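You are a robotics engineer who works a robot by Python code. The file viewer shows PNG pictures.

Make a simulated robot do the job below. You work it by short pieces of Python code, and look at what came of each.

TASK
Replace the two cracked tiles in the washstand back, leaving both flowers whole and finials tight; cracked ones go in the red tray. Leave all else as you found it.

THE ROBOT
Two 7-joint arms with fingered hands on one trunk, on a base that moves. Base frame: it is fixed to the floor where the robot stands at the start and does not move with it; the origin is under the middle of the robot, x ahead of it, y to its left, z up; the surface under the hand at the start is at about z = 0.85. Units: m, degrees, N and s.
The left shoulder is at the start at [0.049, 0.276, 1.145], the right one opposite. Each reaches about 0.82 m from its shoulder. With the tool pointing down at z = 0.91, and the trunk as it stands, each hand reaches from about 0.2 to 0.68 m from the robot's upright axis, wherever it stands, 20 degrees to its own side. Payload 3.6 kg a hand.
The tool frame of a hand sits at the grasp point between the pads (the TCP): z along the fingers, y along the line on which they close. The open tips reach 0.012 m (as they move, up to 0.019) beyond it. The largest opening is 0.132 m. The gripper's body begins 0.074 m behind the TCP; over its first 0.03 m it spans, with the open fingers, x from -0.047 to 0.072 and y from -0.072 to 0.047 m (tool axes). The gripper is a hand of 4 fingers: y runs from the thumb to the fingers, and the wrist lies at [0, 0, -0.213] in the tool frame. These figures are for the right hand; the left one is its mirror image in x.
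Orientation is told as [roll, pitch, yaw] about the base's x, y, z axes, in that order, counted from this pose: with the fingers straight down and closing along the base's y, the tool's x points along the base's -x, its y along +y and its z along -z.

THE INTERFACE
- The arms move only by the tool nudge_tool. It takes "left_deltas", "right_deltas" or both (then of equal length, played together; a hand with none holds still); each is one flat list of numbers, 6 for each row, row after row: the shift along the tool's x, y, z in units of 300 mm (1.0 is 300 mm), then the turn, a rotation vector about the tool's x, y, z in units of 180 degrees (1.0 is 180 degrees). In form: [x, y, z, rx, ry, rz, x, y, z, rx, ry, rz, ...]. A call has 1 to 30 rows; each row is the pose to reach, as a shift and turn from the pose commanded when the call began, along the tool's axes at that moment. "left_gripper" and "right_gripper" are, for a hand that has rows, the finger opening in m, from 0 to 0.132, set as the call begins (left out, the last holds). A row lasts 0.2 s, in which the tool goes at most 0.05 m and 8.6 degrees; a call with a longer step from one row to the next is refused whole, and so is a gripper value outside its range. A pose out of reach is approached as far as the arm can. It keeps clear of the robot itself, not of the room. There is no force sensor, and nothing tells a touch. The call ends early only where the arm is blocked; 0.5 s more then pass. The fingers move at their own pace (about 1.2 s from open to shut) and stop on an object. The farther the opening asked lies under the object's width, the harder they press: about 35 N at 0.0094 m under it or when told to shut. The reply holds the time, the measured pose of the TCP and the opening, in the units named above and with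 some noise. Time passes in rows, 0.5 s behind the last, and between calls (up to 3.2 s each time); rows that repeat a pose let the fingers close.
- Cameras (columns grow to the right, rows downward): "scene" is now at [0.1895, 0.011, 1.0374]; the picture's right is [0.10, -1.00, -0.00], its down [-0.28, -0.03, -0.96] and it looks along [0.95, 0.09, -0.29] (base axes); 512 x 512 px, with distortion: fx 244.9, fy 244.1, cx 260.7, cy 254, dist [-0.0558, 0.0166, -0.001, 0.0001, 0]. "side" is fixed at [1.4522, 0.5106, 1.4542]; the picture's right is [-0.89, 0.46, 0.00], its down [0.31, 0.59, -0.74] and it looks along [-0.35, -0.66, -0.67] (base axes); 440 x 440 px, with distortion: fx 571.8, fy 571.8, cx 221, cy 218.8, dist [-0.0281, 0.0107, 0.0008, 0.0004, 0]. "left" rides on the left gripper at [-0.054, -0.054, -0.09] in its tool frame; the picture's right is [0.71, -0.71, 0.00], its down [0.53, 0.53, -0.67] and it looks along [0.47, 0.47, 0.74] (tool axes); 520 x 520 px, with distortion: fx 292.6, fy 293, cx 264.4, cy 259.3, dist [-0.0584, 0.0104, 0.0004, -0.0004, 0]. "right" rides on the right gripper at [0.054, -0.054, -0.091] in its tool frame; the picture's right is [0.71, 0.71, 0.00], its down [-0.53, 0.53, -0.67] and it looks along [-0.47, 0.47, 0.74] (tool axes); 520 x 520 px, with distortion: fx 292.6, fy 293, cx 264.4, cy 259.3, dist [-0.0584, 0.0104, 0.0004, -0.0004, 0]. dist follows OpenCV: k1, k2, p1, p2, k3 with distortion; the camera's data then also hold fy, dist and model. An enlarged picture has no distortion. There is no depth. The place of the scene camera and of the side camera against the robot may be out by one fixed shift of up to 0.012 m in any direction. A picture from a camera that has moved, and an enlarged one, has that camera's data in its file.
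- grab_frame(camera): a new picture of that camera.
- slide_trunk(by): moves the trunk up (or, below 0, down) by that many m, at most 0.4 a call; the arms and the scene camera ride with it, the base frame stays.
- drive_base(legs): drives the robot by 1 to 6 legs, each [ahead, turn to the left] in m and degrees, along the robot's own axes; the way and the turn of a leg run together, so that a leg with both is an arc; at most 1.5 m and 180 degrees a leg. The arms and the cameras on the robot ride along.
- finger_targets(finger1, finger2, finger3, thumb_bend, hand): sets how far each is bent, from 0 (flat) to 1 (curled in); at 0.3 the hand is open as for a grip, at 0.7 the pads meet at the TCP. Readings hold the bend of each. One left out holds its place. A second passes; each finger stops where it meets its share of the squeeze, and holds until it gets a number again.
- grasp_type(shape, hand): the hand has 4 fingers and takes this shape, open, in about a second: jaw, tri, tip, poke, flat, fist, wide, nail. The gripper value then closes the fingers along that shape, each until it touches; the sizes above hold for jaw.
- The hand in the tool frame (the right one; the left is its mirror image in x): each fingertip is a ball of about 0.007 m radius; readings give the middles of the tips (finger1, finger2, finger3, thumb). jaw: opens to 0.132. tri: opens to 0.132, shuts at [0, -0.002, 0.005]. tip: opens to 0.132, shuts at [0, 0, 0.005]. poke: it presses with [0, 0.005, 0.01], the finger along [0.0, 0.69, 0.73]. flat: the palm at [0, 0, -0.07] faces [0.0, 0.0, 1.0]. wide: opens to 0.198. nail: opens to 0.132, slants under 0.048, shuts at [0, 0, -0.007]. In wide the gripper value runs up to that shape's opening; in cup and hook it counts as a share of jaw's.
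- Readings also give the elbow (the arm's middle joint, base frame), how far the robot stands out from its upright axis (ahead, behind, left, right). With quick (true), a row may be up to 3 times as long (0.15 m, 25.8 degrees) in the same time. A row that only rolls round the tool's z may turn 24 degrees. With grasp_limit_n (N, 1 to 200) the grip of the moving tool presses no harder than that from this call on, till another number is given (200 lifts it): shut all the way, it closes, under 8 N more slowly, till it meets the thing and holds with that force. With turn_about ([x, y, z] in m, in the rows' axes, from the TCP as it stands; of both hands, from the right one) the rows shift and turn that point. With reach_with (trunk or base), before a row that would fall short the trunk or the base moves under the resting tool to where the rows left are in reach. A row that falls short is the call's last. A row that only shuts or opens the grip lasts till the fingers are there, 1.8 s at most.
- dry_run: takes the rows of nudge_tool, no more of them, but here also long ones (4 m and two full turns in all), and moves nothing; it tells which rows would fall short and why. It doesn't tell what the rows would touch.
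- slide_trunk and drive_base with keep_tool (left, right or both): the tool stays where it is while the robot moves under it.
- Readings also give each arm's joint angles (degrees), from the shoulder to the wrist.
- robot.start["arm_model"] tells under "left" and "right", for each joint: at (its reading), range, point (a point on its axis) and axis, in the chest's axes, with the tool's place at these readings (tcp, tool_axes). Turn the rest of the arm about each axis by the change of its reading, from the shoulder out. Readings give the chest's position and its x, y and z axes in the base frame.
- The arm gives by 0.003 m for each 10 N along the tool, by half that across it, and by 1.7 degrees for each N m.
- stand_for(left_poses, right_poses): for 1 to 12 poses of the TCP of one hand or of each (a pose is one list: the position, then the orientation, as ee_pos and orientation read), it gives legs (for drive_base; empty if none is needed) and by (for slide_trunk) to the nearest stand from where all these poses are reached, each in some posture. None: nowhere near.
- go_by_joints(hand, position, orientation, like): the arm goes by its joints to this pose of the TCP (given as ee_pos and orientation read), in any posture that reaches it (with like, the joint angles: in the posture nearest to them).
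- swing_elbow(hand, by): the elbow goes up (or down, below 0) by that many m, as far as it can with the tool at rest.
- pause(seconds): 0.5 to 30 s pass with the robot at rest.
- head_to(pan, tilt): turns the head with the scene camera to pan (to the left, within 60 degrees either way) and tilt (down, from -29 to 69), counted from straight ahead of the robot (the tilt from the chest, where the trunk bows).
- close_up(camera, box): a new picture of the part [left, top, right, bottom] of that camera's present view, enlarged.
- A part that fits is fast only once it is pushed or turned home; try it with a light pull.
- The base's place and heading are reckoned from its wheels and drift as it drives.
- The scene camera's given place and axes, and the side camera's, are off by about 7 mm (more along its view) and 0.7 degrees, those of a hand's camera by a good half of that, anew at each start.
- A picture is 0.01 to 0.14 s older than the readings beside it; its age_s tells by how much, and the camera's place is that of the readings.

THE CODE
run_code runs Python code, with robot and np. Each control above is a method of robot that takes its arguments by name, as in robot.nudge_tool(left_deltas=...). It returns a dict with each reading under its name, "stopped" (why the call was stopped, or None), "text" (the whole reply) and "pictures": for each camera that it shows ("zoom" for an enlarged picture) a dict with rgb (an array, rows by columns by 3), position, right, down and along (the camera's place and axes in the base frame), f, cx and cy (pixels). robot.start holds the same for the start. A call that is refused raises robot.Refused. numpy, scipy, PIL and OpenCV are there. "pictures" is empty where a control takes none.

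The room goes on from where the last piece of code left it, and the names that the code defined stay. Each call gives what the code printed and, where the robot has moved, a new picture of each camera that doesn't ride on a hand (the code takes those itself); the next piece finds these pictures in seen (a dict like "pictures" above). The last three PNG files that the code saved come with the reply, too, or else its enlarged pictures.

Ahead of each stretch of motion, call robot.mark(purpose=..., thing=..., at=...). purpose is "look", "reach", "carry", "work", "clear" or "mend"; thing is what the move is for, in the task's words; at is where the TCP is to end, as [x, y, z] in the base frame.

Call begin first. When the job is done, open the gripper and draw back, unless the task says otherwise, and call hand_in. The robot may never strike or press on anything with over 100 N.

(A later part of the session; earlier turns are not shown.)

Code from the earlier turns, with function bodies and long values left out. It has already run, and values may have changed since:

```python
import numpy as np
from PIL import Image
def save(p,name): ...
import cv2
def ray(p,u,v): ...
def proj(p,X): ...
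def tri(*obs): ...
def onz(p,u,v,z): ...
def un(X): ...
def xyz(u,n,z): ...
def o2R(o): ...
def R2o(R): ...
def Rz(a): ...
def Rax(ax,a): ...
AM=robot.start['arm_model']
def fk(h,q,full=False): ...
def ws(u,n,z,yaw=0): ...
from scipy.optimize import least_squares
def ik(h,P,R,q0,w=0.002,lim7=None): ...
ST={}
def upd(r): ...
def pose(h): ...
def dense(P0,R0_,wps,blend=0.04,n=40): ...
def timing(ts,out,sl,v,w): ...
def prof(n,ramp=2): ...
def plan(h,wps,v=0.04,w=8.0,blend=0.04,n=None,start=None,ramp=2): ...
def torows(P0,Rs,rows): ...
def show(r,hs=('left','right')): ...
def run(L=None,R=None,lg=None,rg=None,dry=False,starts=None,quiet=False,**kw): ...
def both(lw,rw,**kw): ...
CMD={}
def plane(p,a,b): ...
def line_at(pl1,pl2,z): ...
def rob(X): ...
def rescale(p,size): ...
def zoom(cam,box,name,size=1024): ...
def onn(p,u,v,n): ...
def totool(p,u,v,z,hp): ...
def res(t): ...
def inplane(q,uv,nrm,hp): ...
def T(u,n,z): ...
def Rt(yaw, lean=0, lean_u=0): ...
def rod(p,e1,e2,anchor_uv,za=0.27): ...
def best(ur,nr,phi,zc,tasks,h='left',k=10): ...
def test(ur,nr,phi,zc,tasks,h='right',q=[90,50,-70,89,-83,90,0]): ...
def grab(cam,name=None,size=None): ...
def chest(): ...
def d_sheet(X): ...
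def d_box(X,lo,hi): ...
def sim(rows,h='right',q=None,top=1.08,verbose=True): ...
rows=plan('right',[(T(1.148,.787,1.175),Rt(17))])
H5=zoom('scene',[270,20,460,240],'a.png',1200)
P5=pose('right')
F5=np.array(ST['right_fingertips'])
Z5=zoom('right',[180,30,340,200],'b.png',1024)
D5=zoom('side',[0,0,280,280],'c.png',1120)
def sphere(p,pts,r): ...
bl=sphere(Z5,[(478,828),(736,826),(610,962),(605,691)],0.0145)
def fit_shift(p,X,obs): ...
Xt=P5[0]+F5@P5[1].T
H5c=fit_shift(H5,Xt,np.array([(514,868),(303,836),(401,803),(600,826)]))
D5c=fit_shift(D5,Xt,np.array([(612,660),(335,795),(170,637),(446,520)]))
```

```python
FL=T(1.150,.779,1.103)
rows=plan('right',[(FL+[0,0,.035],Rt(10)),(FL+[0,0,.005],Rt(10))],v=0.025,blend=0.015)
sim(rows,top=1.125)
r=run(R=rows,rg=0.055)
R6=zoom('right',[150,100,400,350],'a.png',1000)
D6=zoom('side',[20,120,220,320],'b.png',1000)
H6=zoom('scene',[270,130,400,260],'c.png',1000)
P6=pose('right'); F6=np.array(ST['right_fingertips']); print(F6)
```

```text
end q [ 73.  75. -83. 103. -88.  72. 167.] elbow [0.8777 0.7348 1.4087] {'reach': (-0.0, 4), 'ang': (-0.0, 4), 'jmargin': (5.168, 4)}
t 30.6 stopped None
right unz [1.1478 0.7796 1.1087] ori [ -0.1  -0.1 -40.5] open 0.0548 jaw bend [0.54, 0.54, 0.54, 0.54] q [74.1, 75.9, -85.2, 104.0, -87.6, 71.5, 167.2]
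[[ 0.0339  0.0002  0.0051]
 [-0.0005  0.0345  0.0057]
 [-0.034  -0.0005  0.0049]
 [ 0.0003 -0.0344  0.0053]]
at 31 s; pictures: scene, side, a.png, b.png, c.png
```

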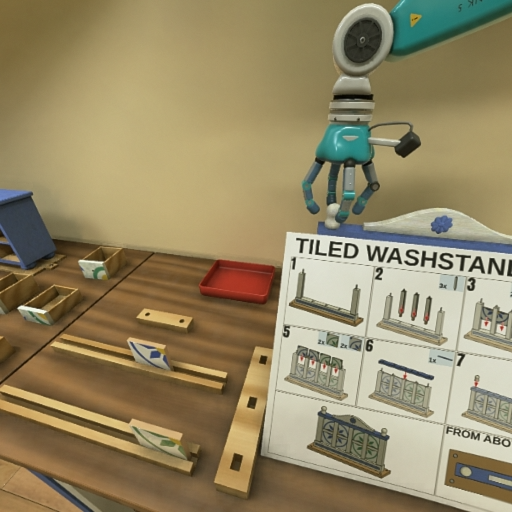

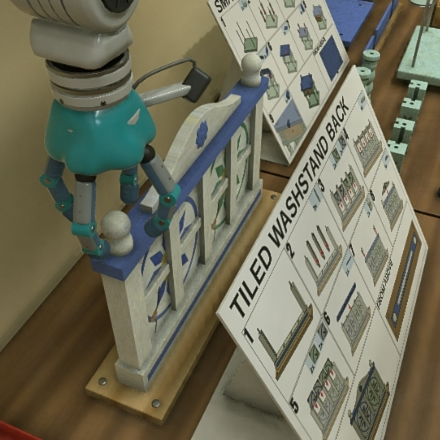

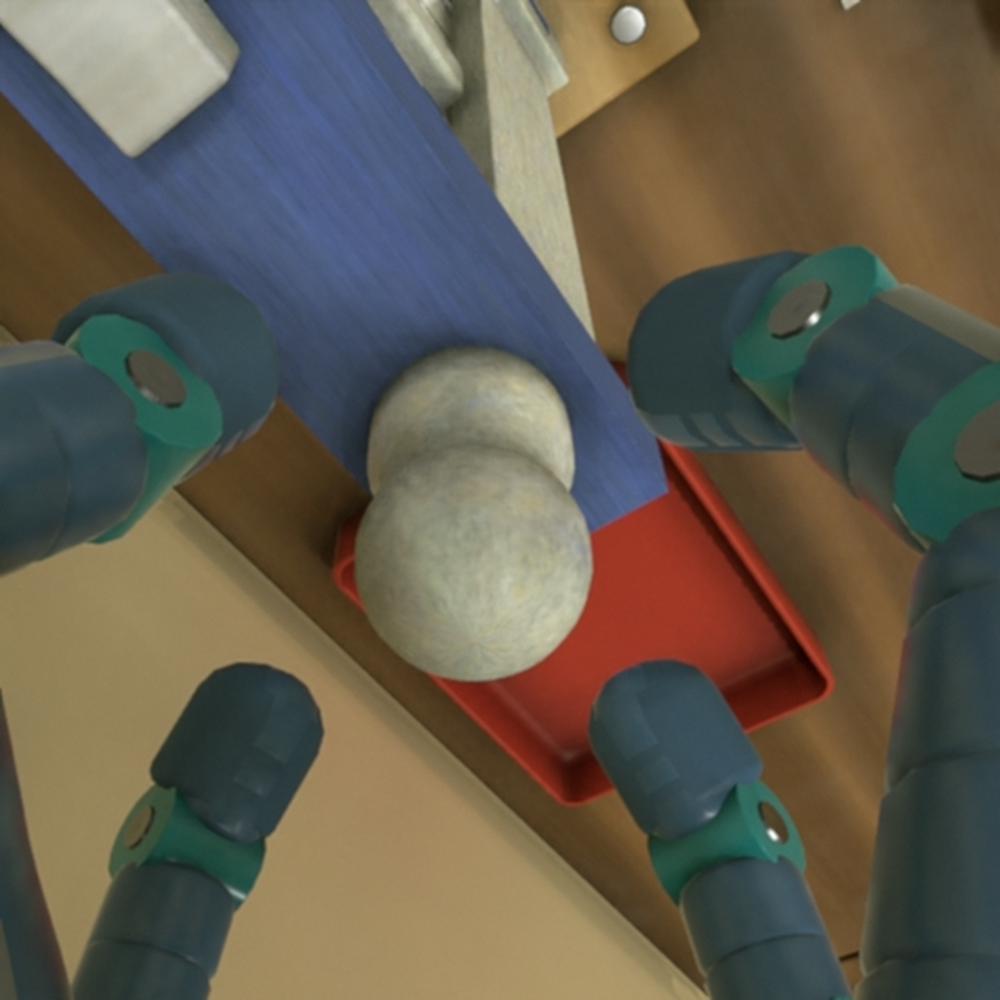

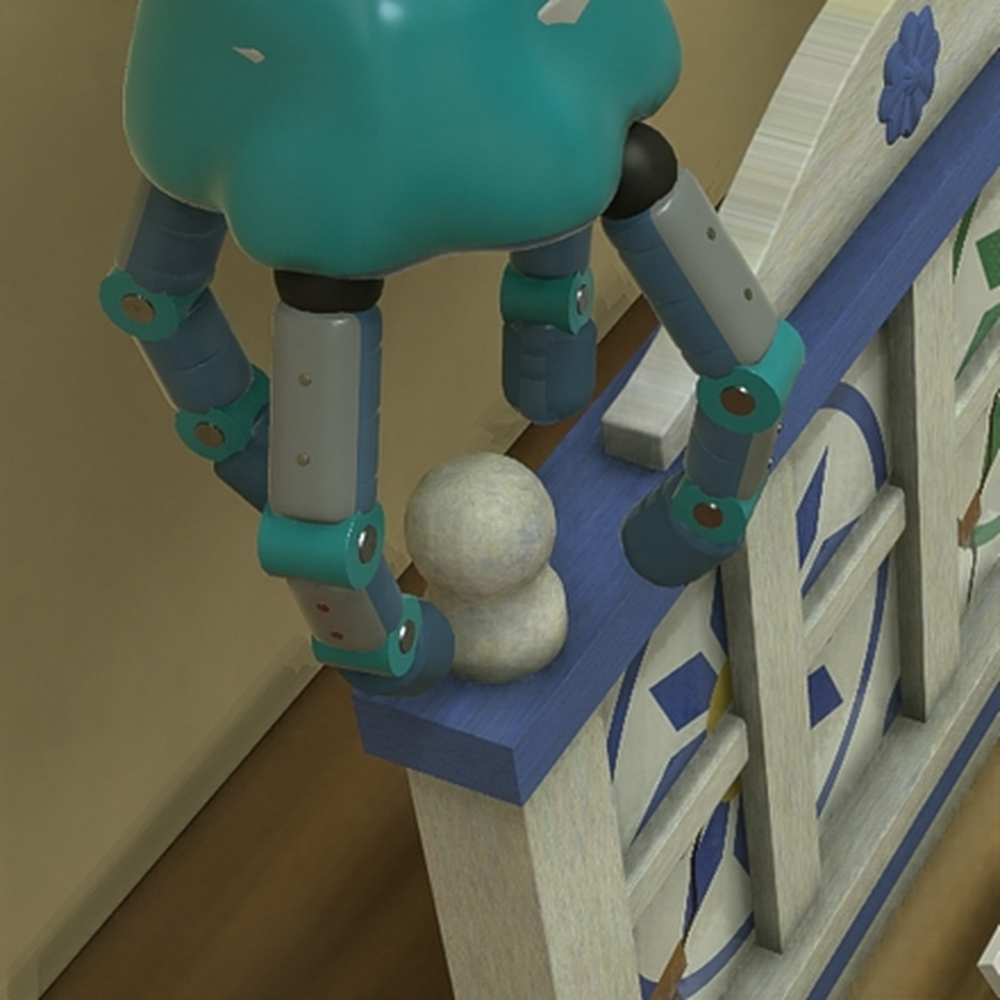

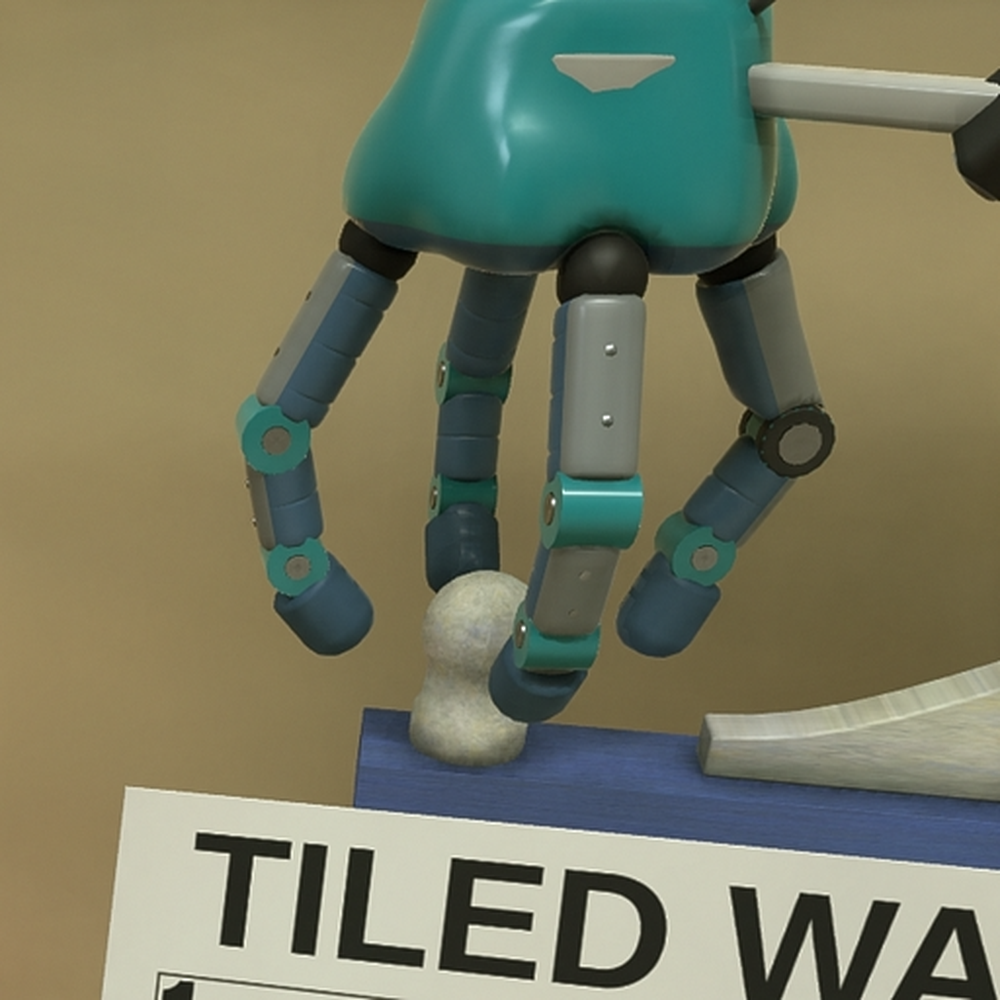

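```python
ps=[robot.grab_frame(camera='right')['pictures']['right'] for _ in range(6)]
for p in ps: print(un(p['position']),p['along'],p['age_s'])
print(un(R6['position']),R6['along'])
P,R=P6
print('cam in tool',R.T@(R6['position']-P),R.T@R6['along'],R.T@R6['right'])
print('cam in tool5',P5[1].T@(Z5['position']-P5[0]),P5[1].T@Z5['along'])
X,e=tri((Z5,607,826),(R6,474,563)); print('ball',un(X),e, R.T@(X-P))
print('tips px',proj(R6,P+F6@R.T))
print(un(CMD['right'][0]),R2o(CMD['right'][1]))
```

```text
[1.0857 0.7346 1.1985] [ 0.6654  0.051  -0.7447] 0.028
[1.0857 0.7346 1.1985] [ 0.6654  0.051  -0.7447] 0.028
[1.0857 0.7346 1.1985] [ 0.6654  0.051  -0.7447] 0.028
[1.0857 0.7346 1.1985] [ 0.6654  0.051  -0.7447] 0.028
[1.0857 0.7346 1.1985] [ 0.6654  0.051  -0.7447] 0.028
[1.0857 0.7346 1.1985] [ 0.6654  0.051  -0.7447] 0.028
[1.0857 0.7346 1.1985] [ 0.6654  0.051  -0.7447]
cam in tool [ 0.0547 -0.0539 -0.0898] [-0.4716  0.4722  0.7447] [ 0.7071  0.7071 -0.0007]
cam in tool5 [ 0.0538 -0.0542 -0.0883] [-0.473   0.4741  0.7425]
ball [1.1521 0.7796 1.0957] [0.0001, 0.0001] [-0.0007  0.0043  0.013 ]
tips px [[708.5006 383.0278]
 [648.3387 737.025 ]
 [249.3793 736.0323]
 [189.8566 375.3212]]
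[1.15  0.779 1.108] [  0.    0.  -40.2]
at 31 s; pictures: none, as the robot has not moved
```

```python
def pose(h):
    if h in CMD: return CMD[h]
    return np.array(ST[h+'_ee_pos'],float),o2R(ST[h+'_orientation'])
def meas(h): return np.array(ST[h+'_ee_pos'],float),o2R(ST[h+'_orientation'])
CMD.pop('left',None)
CAMT=np.array([0.054,-0.054,-0.091])
LOG=[]
def info(h='right'):
    p=robot.grab_frame(camera=h)['pictures'][h]; P,R=pose(h)
    Rc_=np.array([p['right'],p['down'],p['along']]).T
    ct=R.T@(p['position']-P); LOG.append((P,R,p['position'],Rc_,meas(h)))
    print(' cmd',un(P),'meas-cmd',un(meas(h)[0]-P),'cam in cmd tool',ct,'along',R.T@p['along'],'right',R.T@p['right'])
    print(' tips',np.array(ST[h+'_fingertips']).round(4).tolist(),'open',ST[h+'_opening'],'j',ST[h+'_joint angles'])
P,R=pose('right'); Pn=P+T(0.003,-0.0005,-0.002)
robot.mark(purpose='reach',thing='left finial',at=list(Pn))
r=run(R=[(Pn,R)]*5,rg=0.0,quiet=True); print(r['stopped']); info()
R7=zoom('right',[150,100,400,350],'a.png',1000)
H7=zoom('scene',[270,130,400,260],'b.png',1000)
```

```text
None
 cmd [1.153  0.7785 1.106 ] meas-cmd [-0.0011 -0.0002  0.0003] cam in cmd tool [ 0.0543 -0.0555 -0.0905] along [-0.475   0.4697  0.7441] right [0.704  0.7102 0.001 ]
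 tips [[0.0198, -0.0008, 0.005], [-0.0001, 0.0207, 0.004], [-0.02, -0.0001, 0.0049], [-0.0002, -0.019, 0.005]] open 0.0265 j [74.0, 75.3, -85.2, 103.7, -87.8, 71.5, 167.5]
at 32 s; pictures: scene, side, a.png, b.png
```

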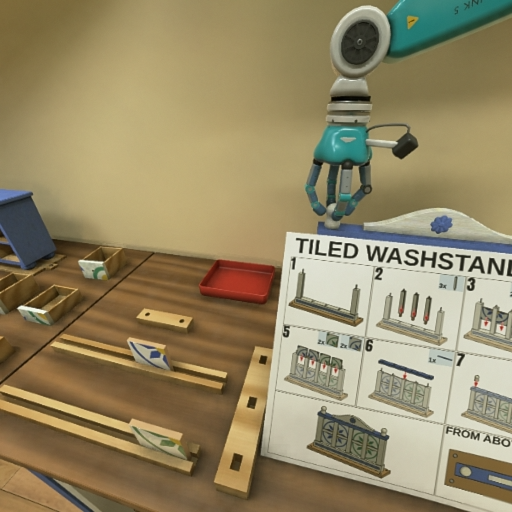

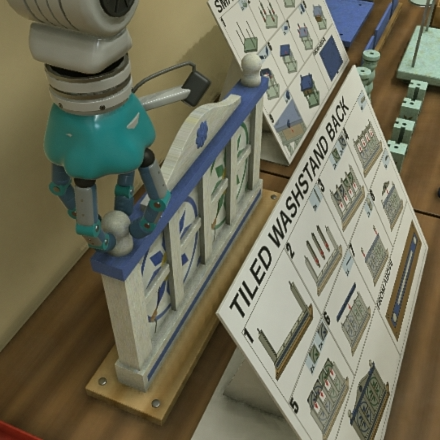

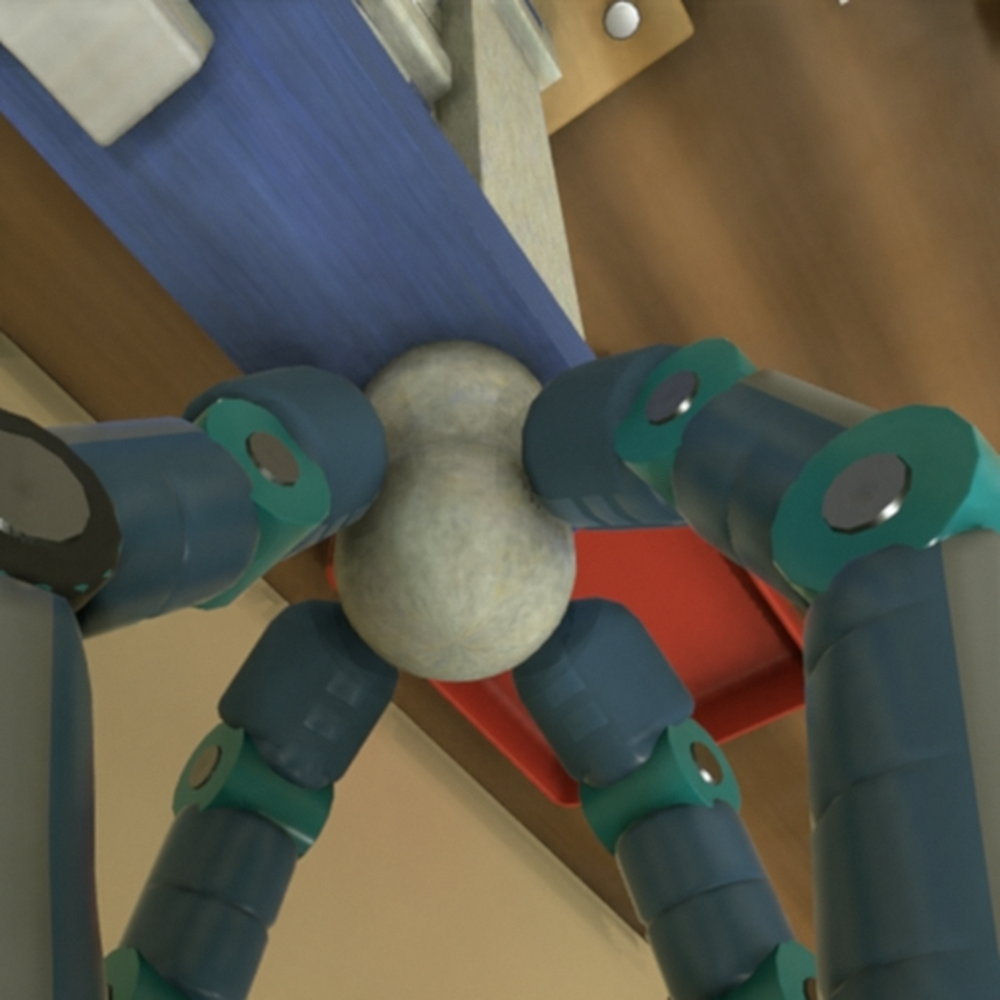

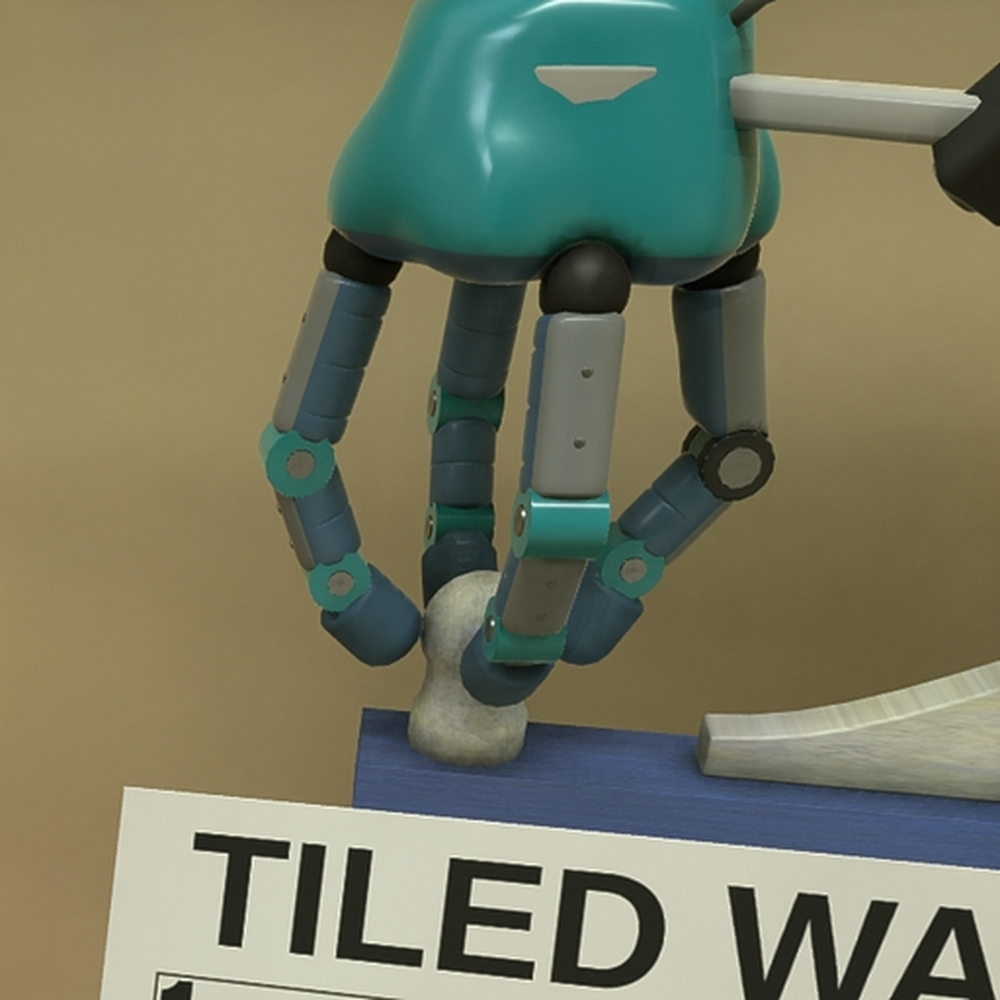

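```python
def roll(deg,dz=0.0,step=20,g=None,hold=0,h='right',**kw):
    """turn the hand about its own axis; deg>0 is counter-clockwise seen from above (tool pointing down); dz>0 is up"""
    P,R=pose(h); n=1
    if dz: step=min(step,8.3)
    while prof(n,2).sum()*step<abs(deg): n+=1
    s=np.cumsum(prof(n,2)); s=np.concatenate([np.zeros(hold),s/s[-1]])
    nc=int(np.ceil(len(s)/30)); per=int(np.ceil(len(s)/nc)); s0=0
    for i in range(0,len(s),per):
        d=[]
        for t in s[i:i+per]: d+=[0,0,float(-(t-s0)*dz/.3),0,0,float(-(t-s0)*deg/180)]
        a={h+'_deltas':d}
        if g is not None and i==0: a[h+'_gripper']=g
        r=upd(robot.nudge_tool(**a,**kw)); s0=s[i:i+per][-1]
        CMD[h]=(P-R[:,2]*dz*s0,R@Rz(-deg*s0))
        if r['stopped']: print('STOPPED',r['stopped'],r['text'][-200:]); break
    return r
robot.mark(purpose='work',thing='left finial',at=list(pose('right')[0]))
r=roll(120,step=14); info()
R8=zoom('right',[150,100,400,350],'a.png',1000)
H8=zoom('scene',[270,130,400,260],'b.png',1000)
R8f=grab('right')
```

```text
cmd [1.153  0.7785 1.106 ] meas-cmd [-0.0015  0.0014  0.0002] cam in cmd tool [ 0.056  -0.0528 -0.0907] along [-0.4744  0.4718  0.7432] right [ 0.7049  0.7093 -0.0003]
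 tips [[0.016, 0.0002, 0.0042], [0.0008, 0.0162, 0.0042], [-0.0155, 0.0004, 0.0043], [0.0001, -0.0165, 0.003]] open 0.0257 j [71.5, 75.0, -82.5, 103.6, -89.0, 72.3, 47.4]
at 35 s; pictures: scene, side, a.png, b.png
```

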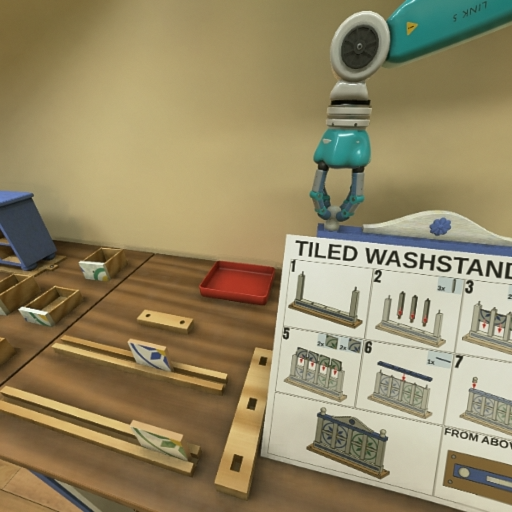

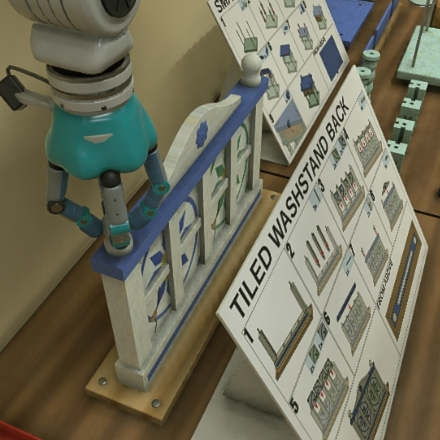

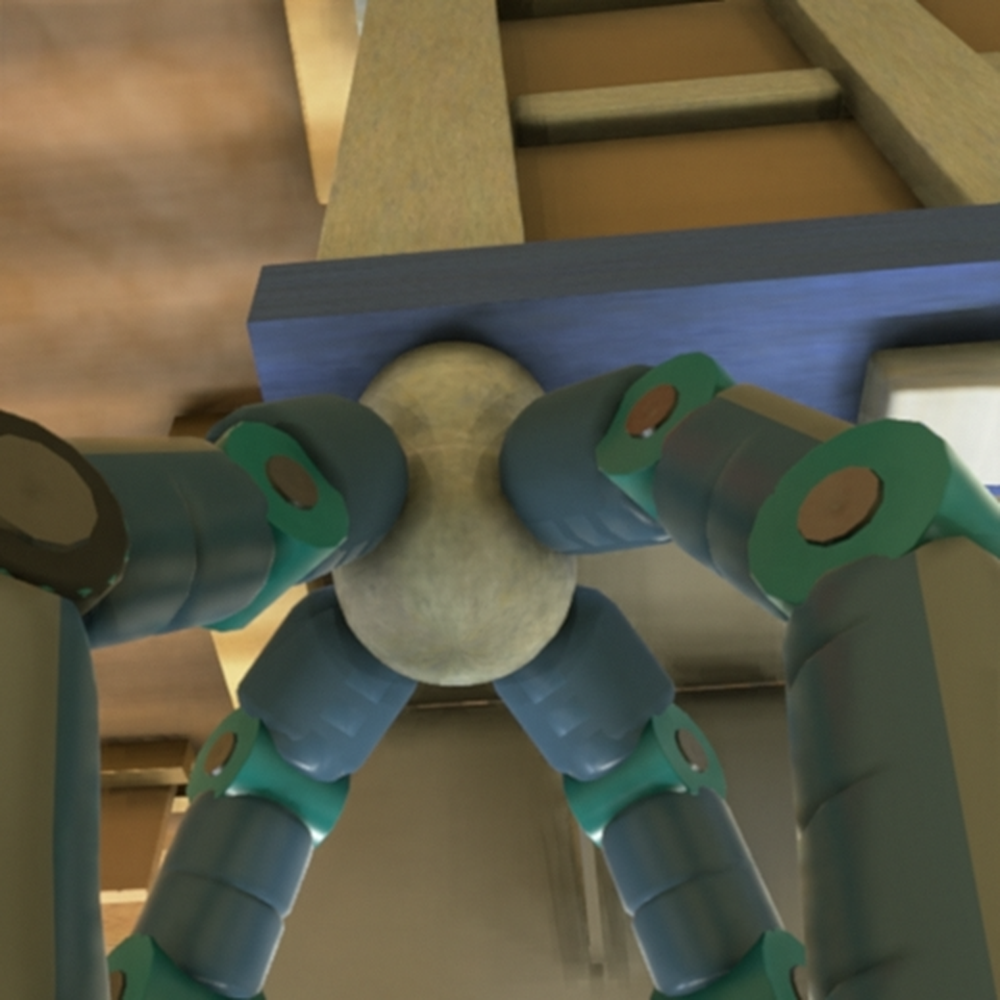

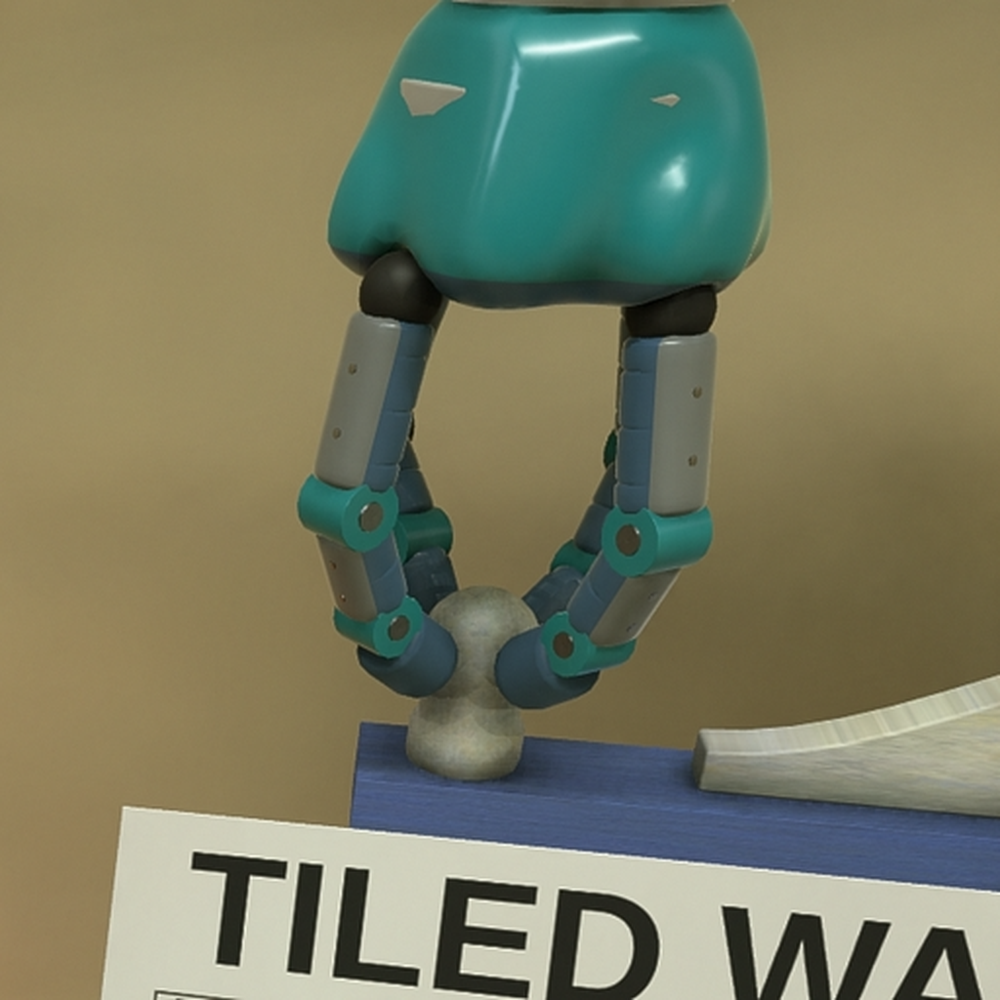

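```python
def hp(img,box,s=3,k=5.0,sig=14):
    x0,y0,x1,y1=box; a=img[y0:y1,x0:x1].astype(np.float32); a=cv2.resize(a,None,fx=s,fy=s,interpolation=cv2.INTER_CUBIC)
    g=cv2.GaussianBlur(a,(0,0),sig*s); a=cv2.GaussianBlur(a,(0,0),s)
    return np.clip(128+k*128*(a/(g+1)-1),0,255).astype(np.uint8)
Image.fromarray(np.hstack([hp(R7['rgb'],(320,330,590,700)),hp(R8['rgb'],(320,330,590,700))])).save('a.png')
Image.fromarray(np.hstack([hp(H7['rgb'],(395,560,545,790),4,3),hp(H8['rgb'],(392,575,542,805),4,3)])).save('b.png')
print(ST['chest position'],ST['right_bend'])
```

```text
[0.9823, 0.5504, 1.3752] [0.65, 0.66, 0.66, 0.62]
at 35 s; pictures: a.png, b.png
```

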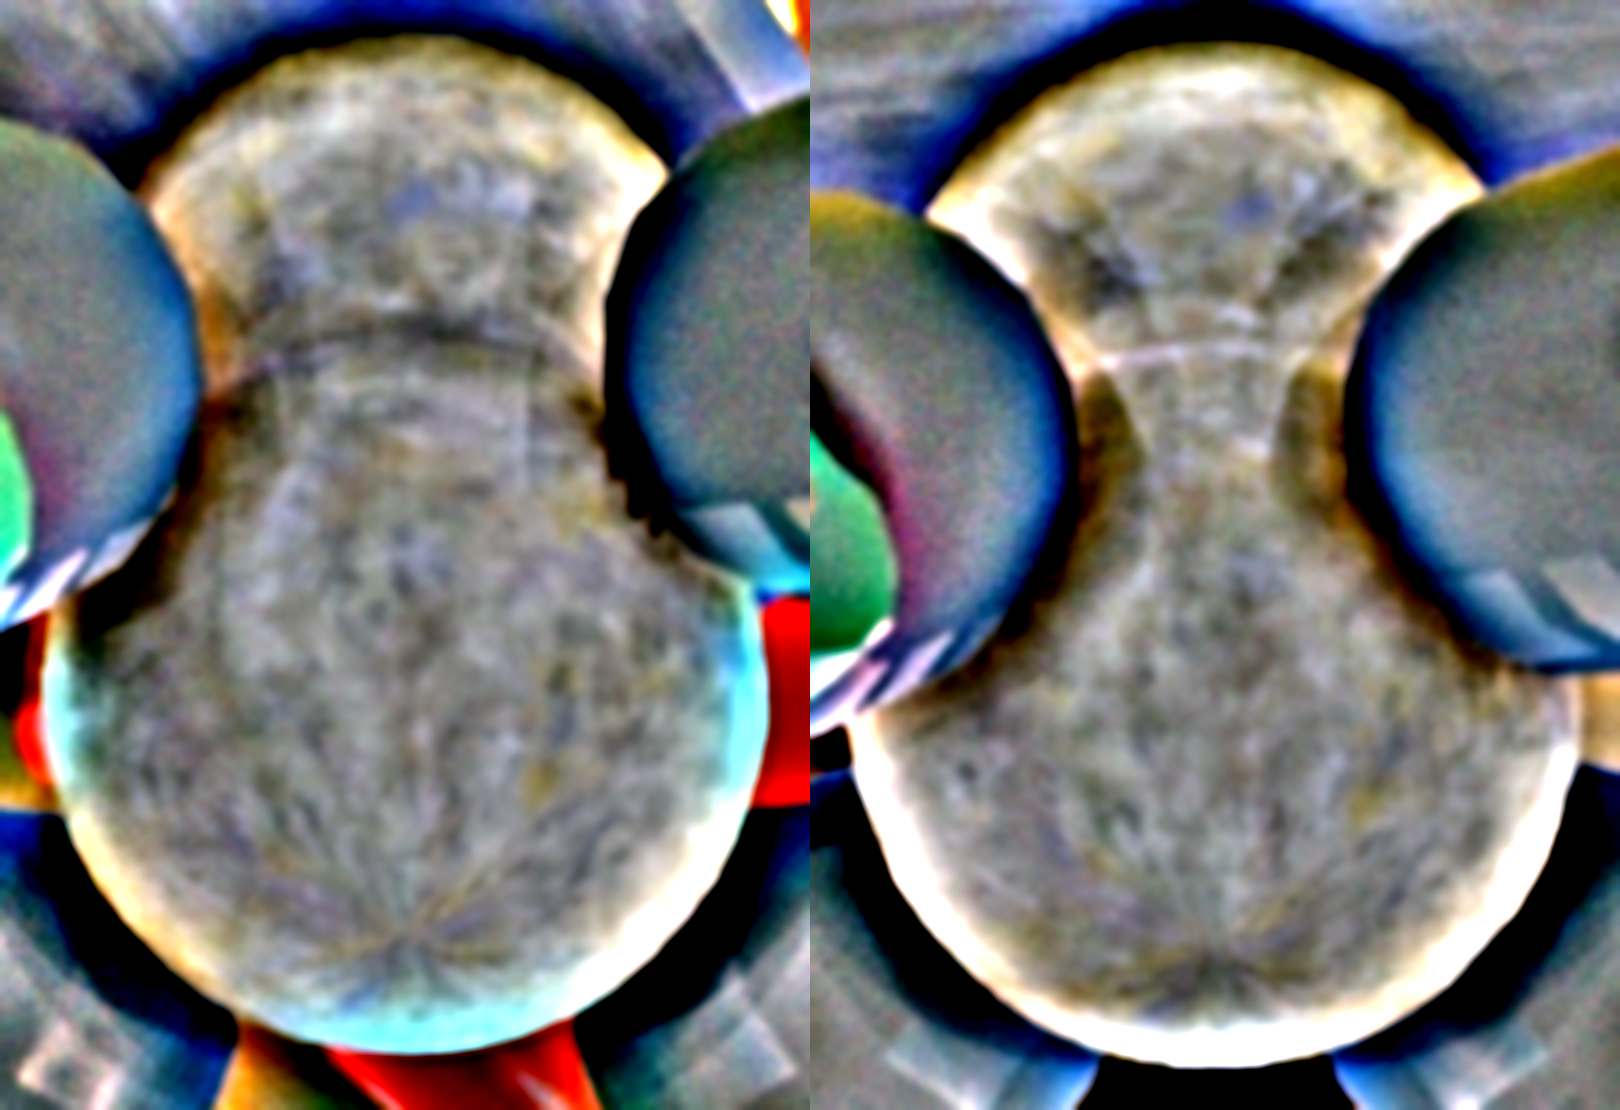

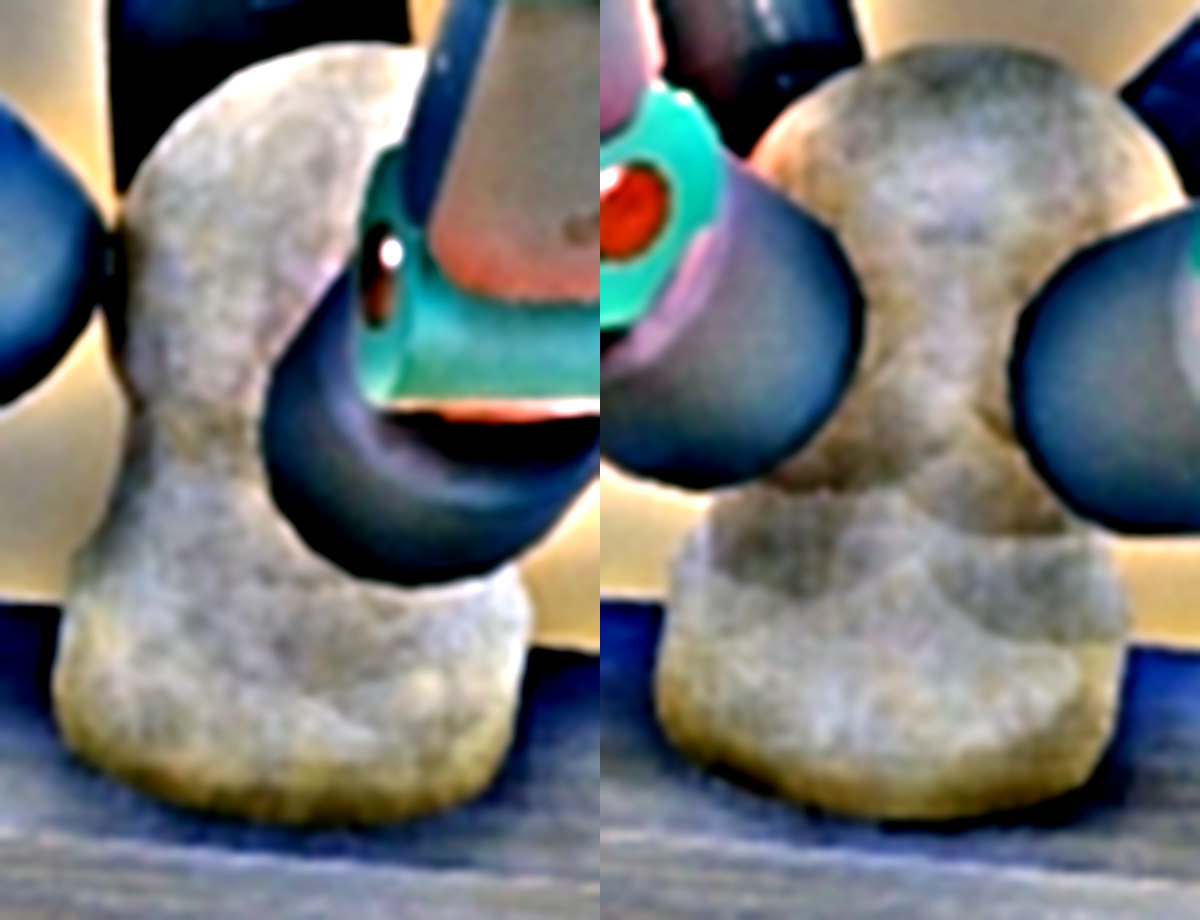

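```python
r=roll(212,step=20); info()
R9=zoom('right',[150,100,400,350],'a.png',1000)
H9=zoom('scene',[295,175,380,260],'b.png',1000)
D9=zoom('side',[70,190,170,290],'c.png',1000)
R9f=grab('right')
```

```text
cmd [1.153  0.7785 1.106 ] meas-cmd [-0.0017  0.0014  0.001 ] cam in cmd tool [ 0.053  -0.0558 -0.0901] along [-0.4758  0.4754  0.74  ] right [ 0.7051  0.7092 -0.0022]
 tips [[0.016, 0.0002, 0.0042], [0.0002, 0.0153, 0.003], [-0.0155, 0.0004, 0.0043], [0.0, -0.0171, 0.0034]] open 0.0259 j [71.7, 75.2, -82.5, 103.6, -89.0, 72.2, -164.6]
at 38 s; pictures: scene, side, a.png, b.png, c.png
```

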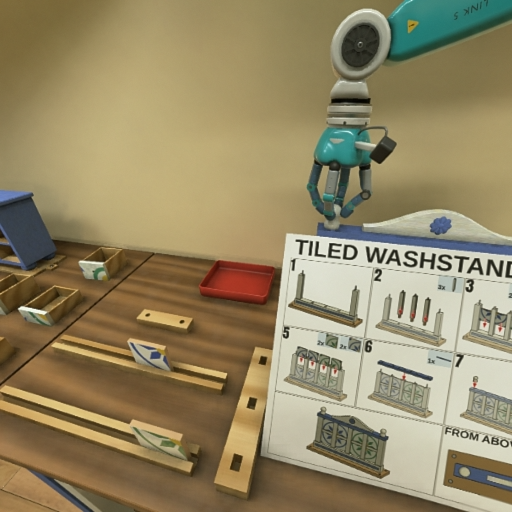

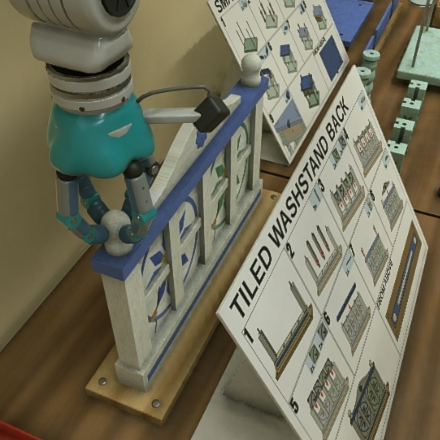

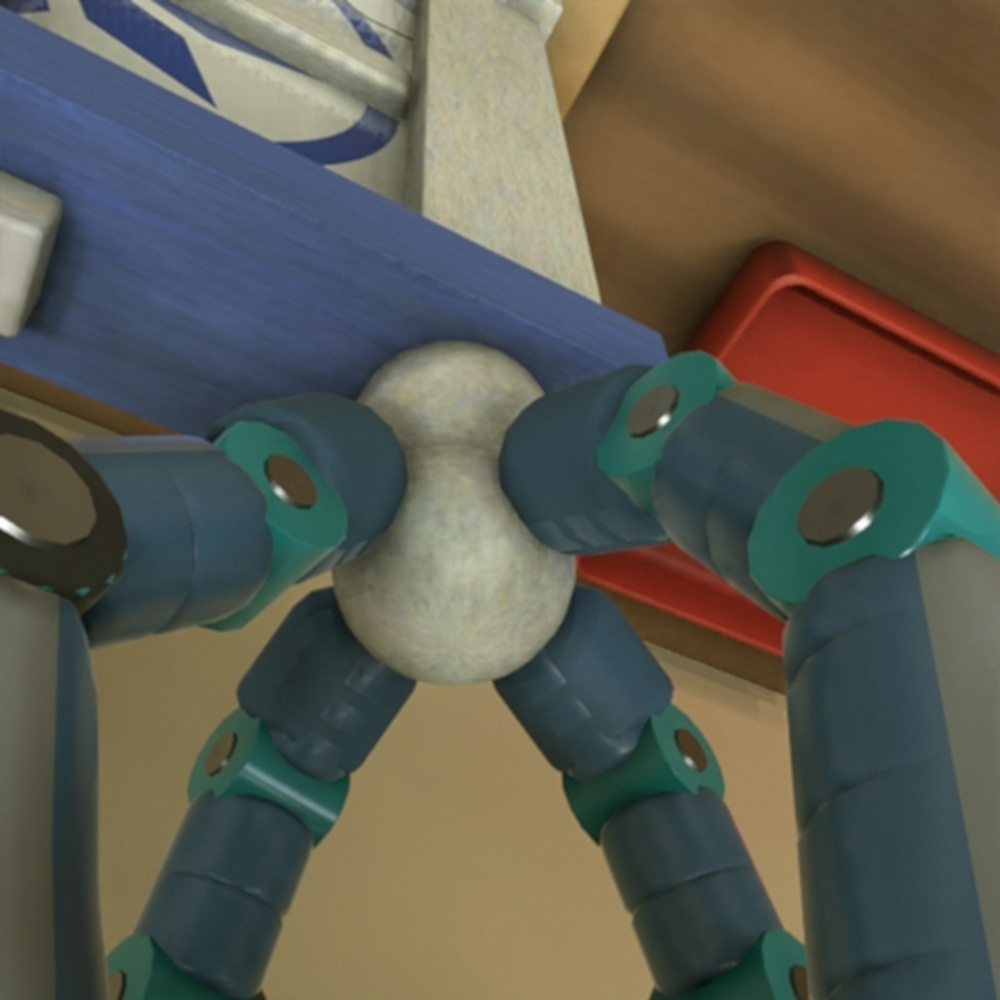

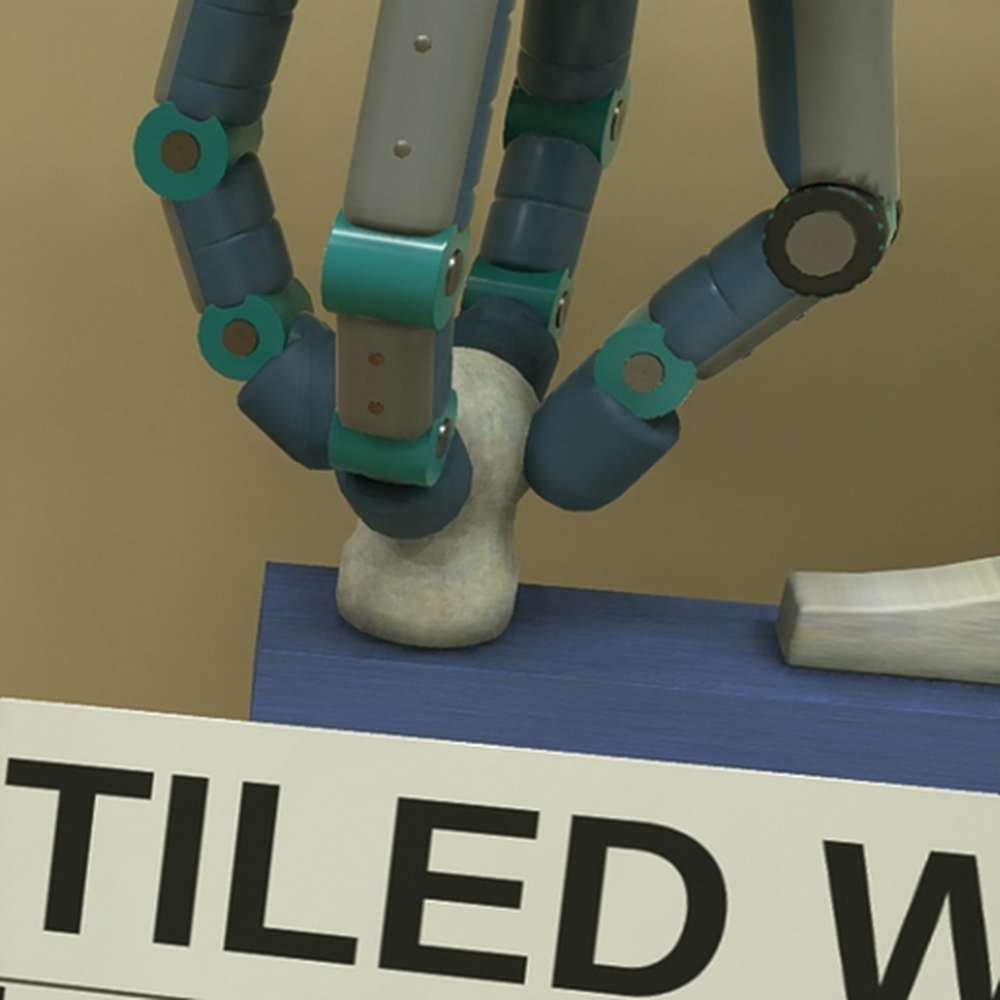

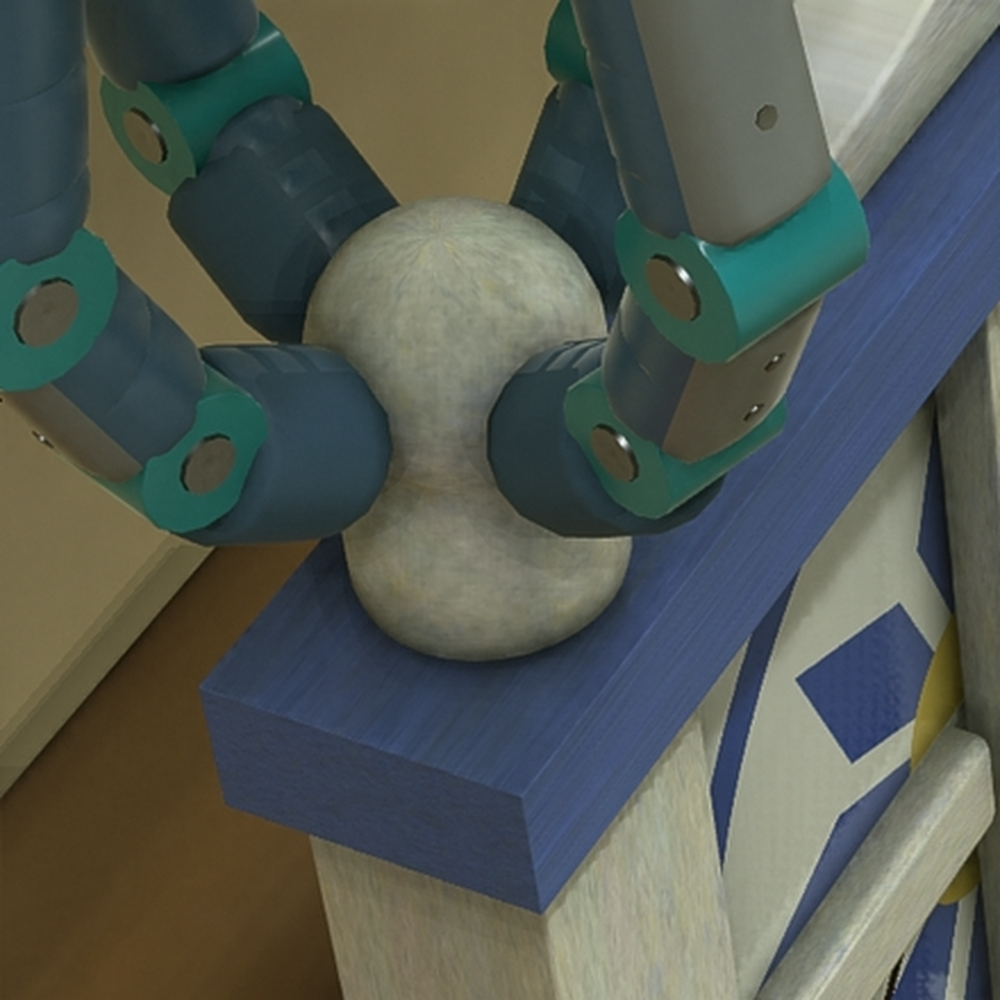

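```python
def shift(d,n=2,g=None,h='right',**kw):
    P,R=pose(h); s=np.cumsum(prof(n,min(2,n//2))); s/=s[-1]
    rows=[(P+np.array(d)*t,R) for t in s]
    return run(**{'R' if h=='right' else 'L':rows},**({('rg' if h=='right' else 'lg'):g} if g is not None else {}),quiet=True,**kw)
r=shift([0,0,0.003],2); info()
D10=zoom('side',[70,190,170,290],'a.png',1000)
```

```text
cmd [1.153  0.7785 1.109 ] meas-cmd [-0.0017  0.0014 -0.0017] cam in cmd tool [ 0.0527 -0.0553 -0.0876] along [-0.4737  0.4728  0.7431] right [ 0.7035  0.7107 -0.0038]
 tips [[0.016, 0.0002, 0.0042], [0.0002, 0.0153, 0.003], [-0.0155, 0.0004, 0.0043], [0.0, -0.0171, 0.0034]] open 0.0262 j [71.7, 75.3, -82.4, 103.7, -88.8, 72.2, -164.6]
at 39 s; pictures: scene, side, a.png
```

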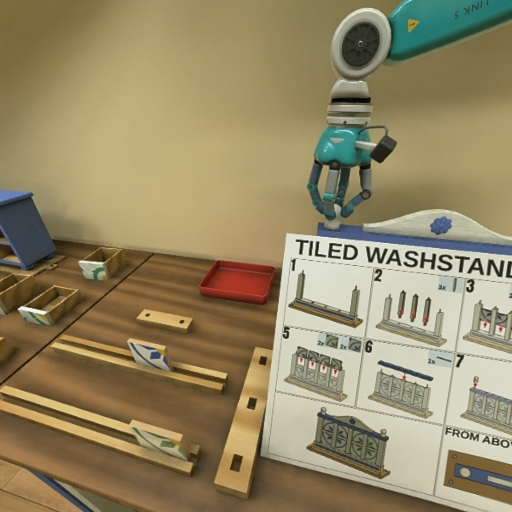

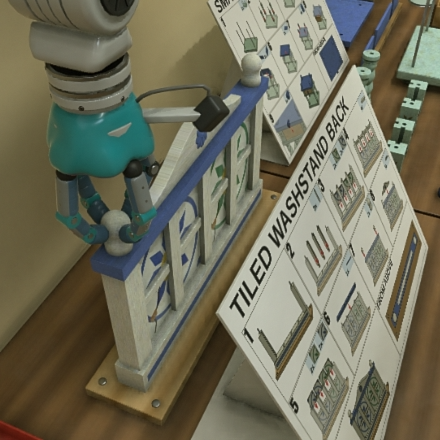

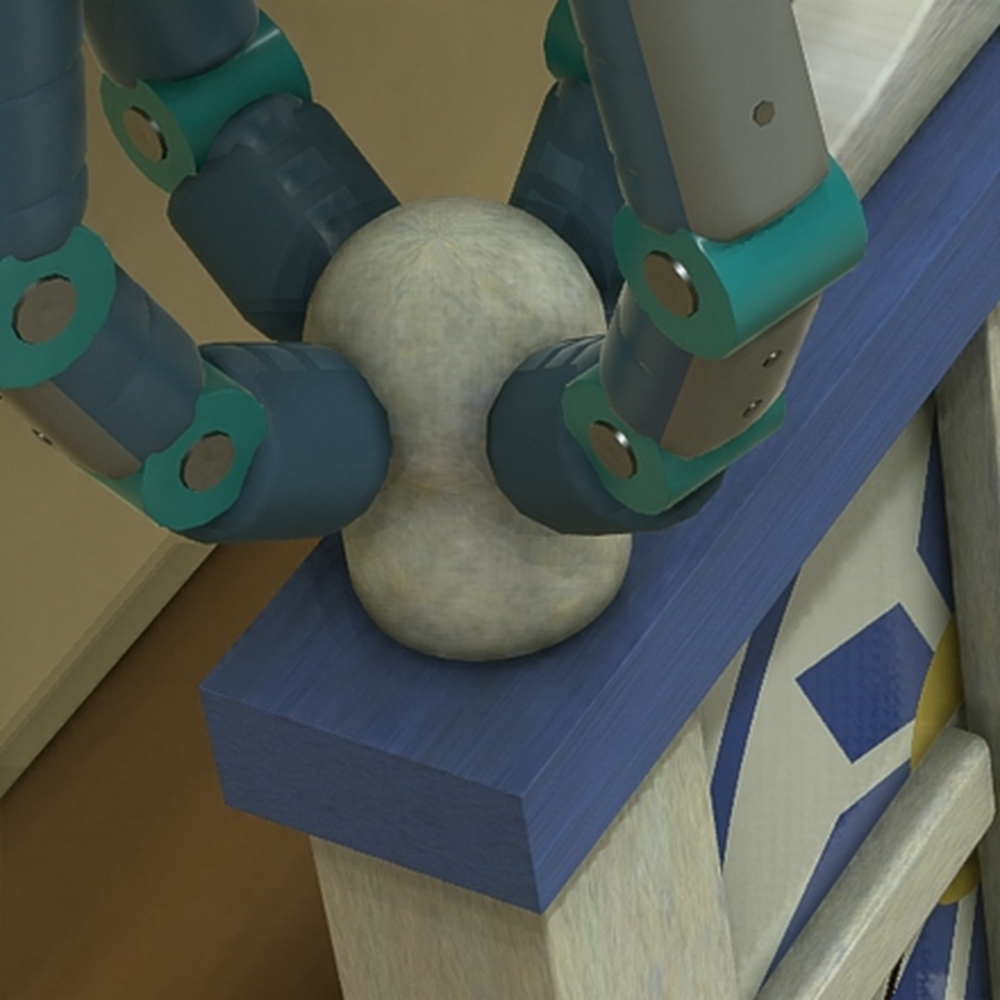

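```python
def stroke(deg,g,dz_first=0.0,dz_last=0.0,step=22,h='right',**kw):
    """set the grip (first row waits for it), shift by dz_first, roll by deg, shift by dz_last"""
    P,R=pose(h); n=1
    while prof(n,2).sum()*step<abs(deg): n+=1
    s=np.cumsum(prof(n,2)); s/=s[-1]
    d=[0,0,0,0,0,0] if g is not None else []
    if dz_first: d+=[0,0,-dz_first/.3,0,0,0]
    for t in s: d+=[0,0,-dz_first/.3,0,0,float(-t*deg/180)]
    if dz_last: d+=[0,0,-(dz_first+dz_last)/.3,0,0,float(-deg/180)]
    a={h+'_deltas':[float(x) for x in d]}
    if g is not None: a[h+'_gripper']=g
    r=upd(robot.nudge_tool(**a,**kw))
    CMD[h]=(P-R[:,2]*(dz_first+dz_last),R@Rz(-deg))
    if r['stopped']: print('STOPPED',r['stopped'],r['text'][-200:])
    return r
robot.mark(purpose='work',thing='left finial',at=list(pose('right')[0]))
r=stroke(-332,0.042,dz_first=-0.002)
r=stroke(332,0.0,dz_first=0.002,grasp_limit_n=20); info()
D11=zoom('side',[70,190,170,290],'a.png',1000)
```

```text
cmd [1.153  0.7785 1.109 ] meas-cmd [-0.0013  0.001  -0.0008] cam in cmd tool [ 0.0532 -0.0558 -0.0904] along [-0.4735  0.4741  0.7423] right [ 0.7042  0.7099 -0.0041]
 tips [[0.0168, -0.0002, 0.0047], [-0.0007, 0.016, 0.0048], [-0.016, 0.0003, 0.0055], [0.0004, -0.0168, 0.0039]] open 0.0229 j [72.1, 75.5, -82.1, 103.6, -88.3, 72.9, -164.9]
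at 49 s; pictures: scene, side, a.png
```

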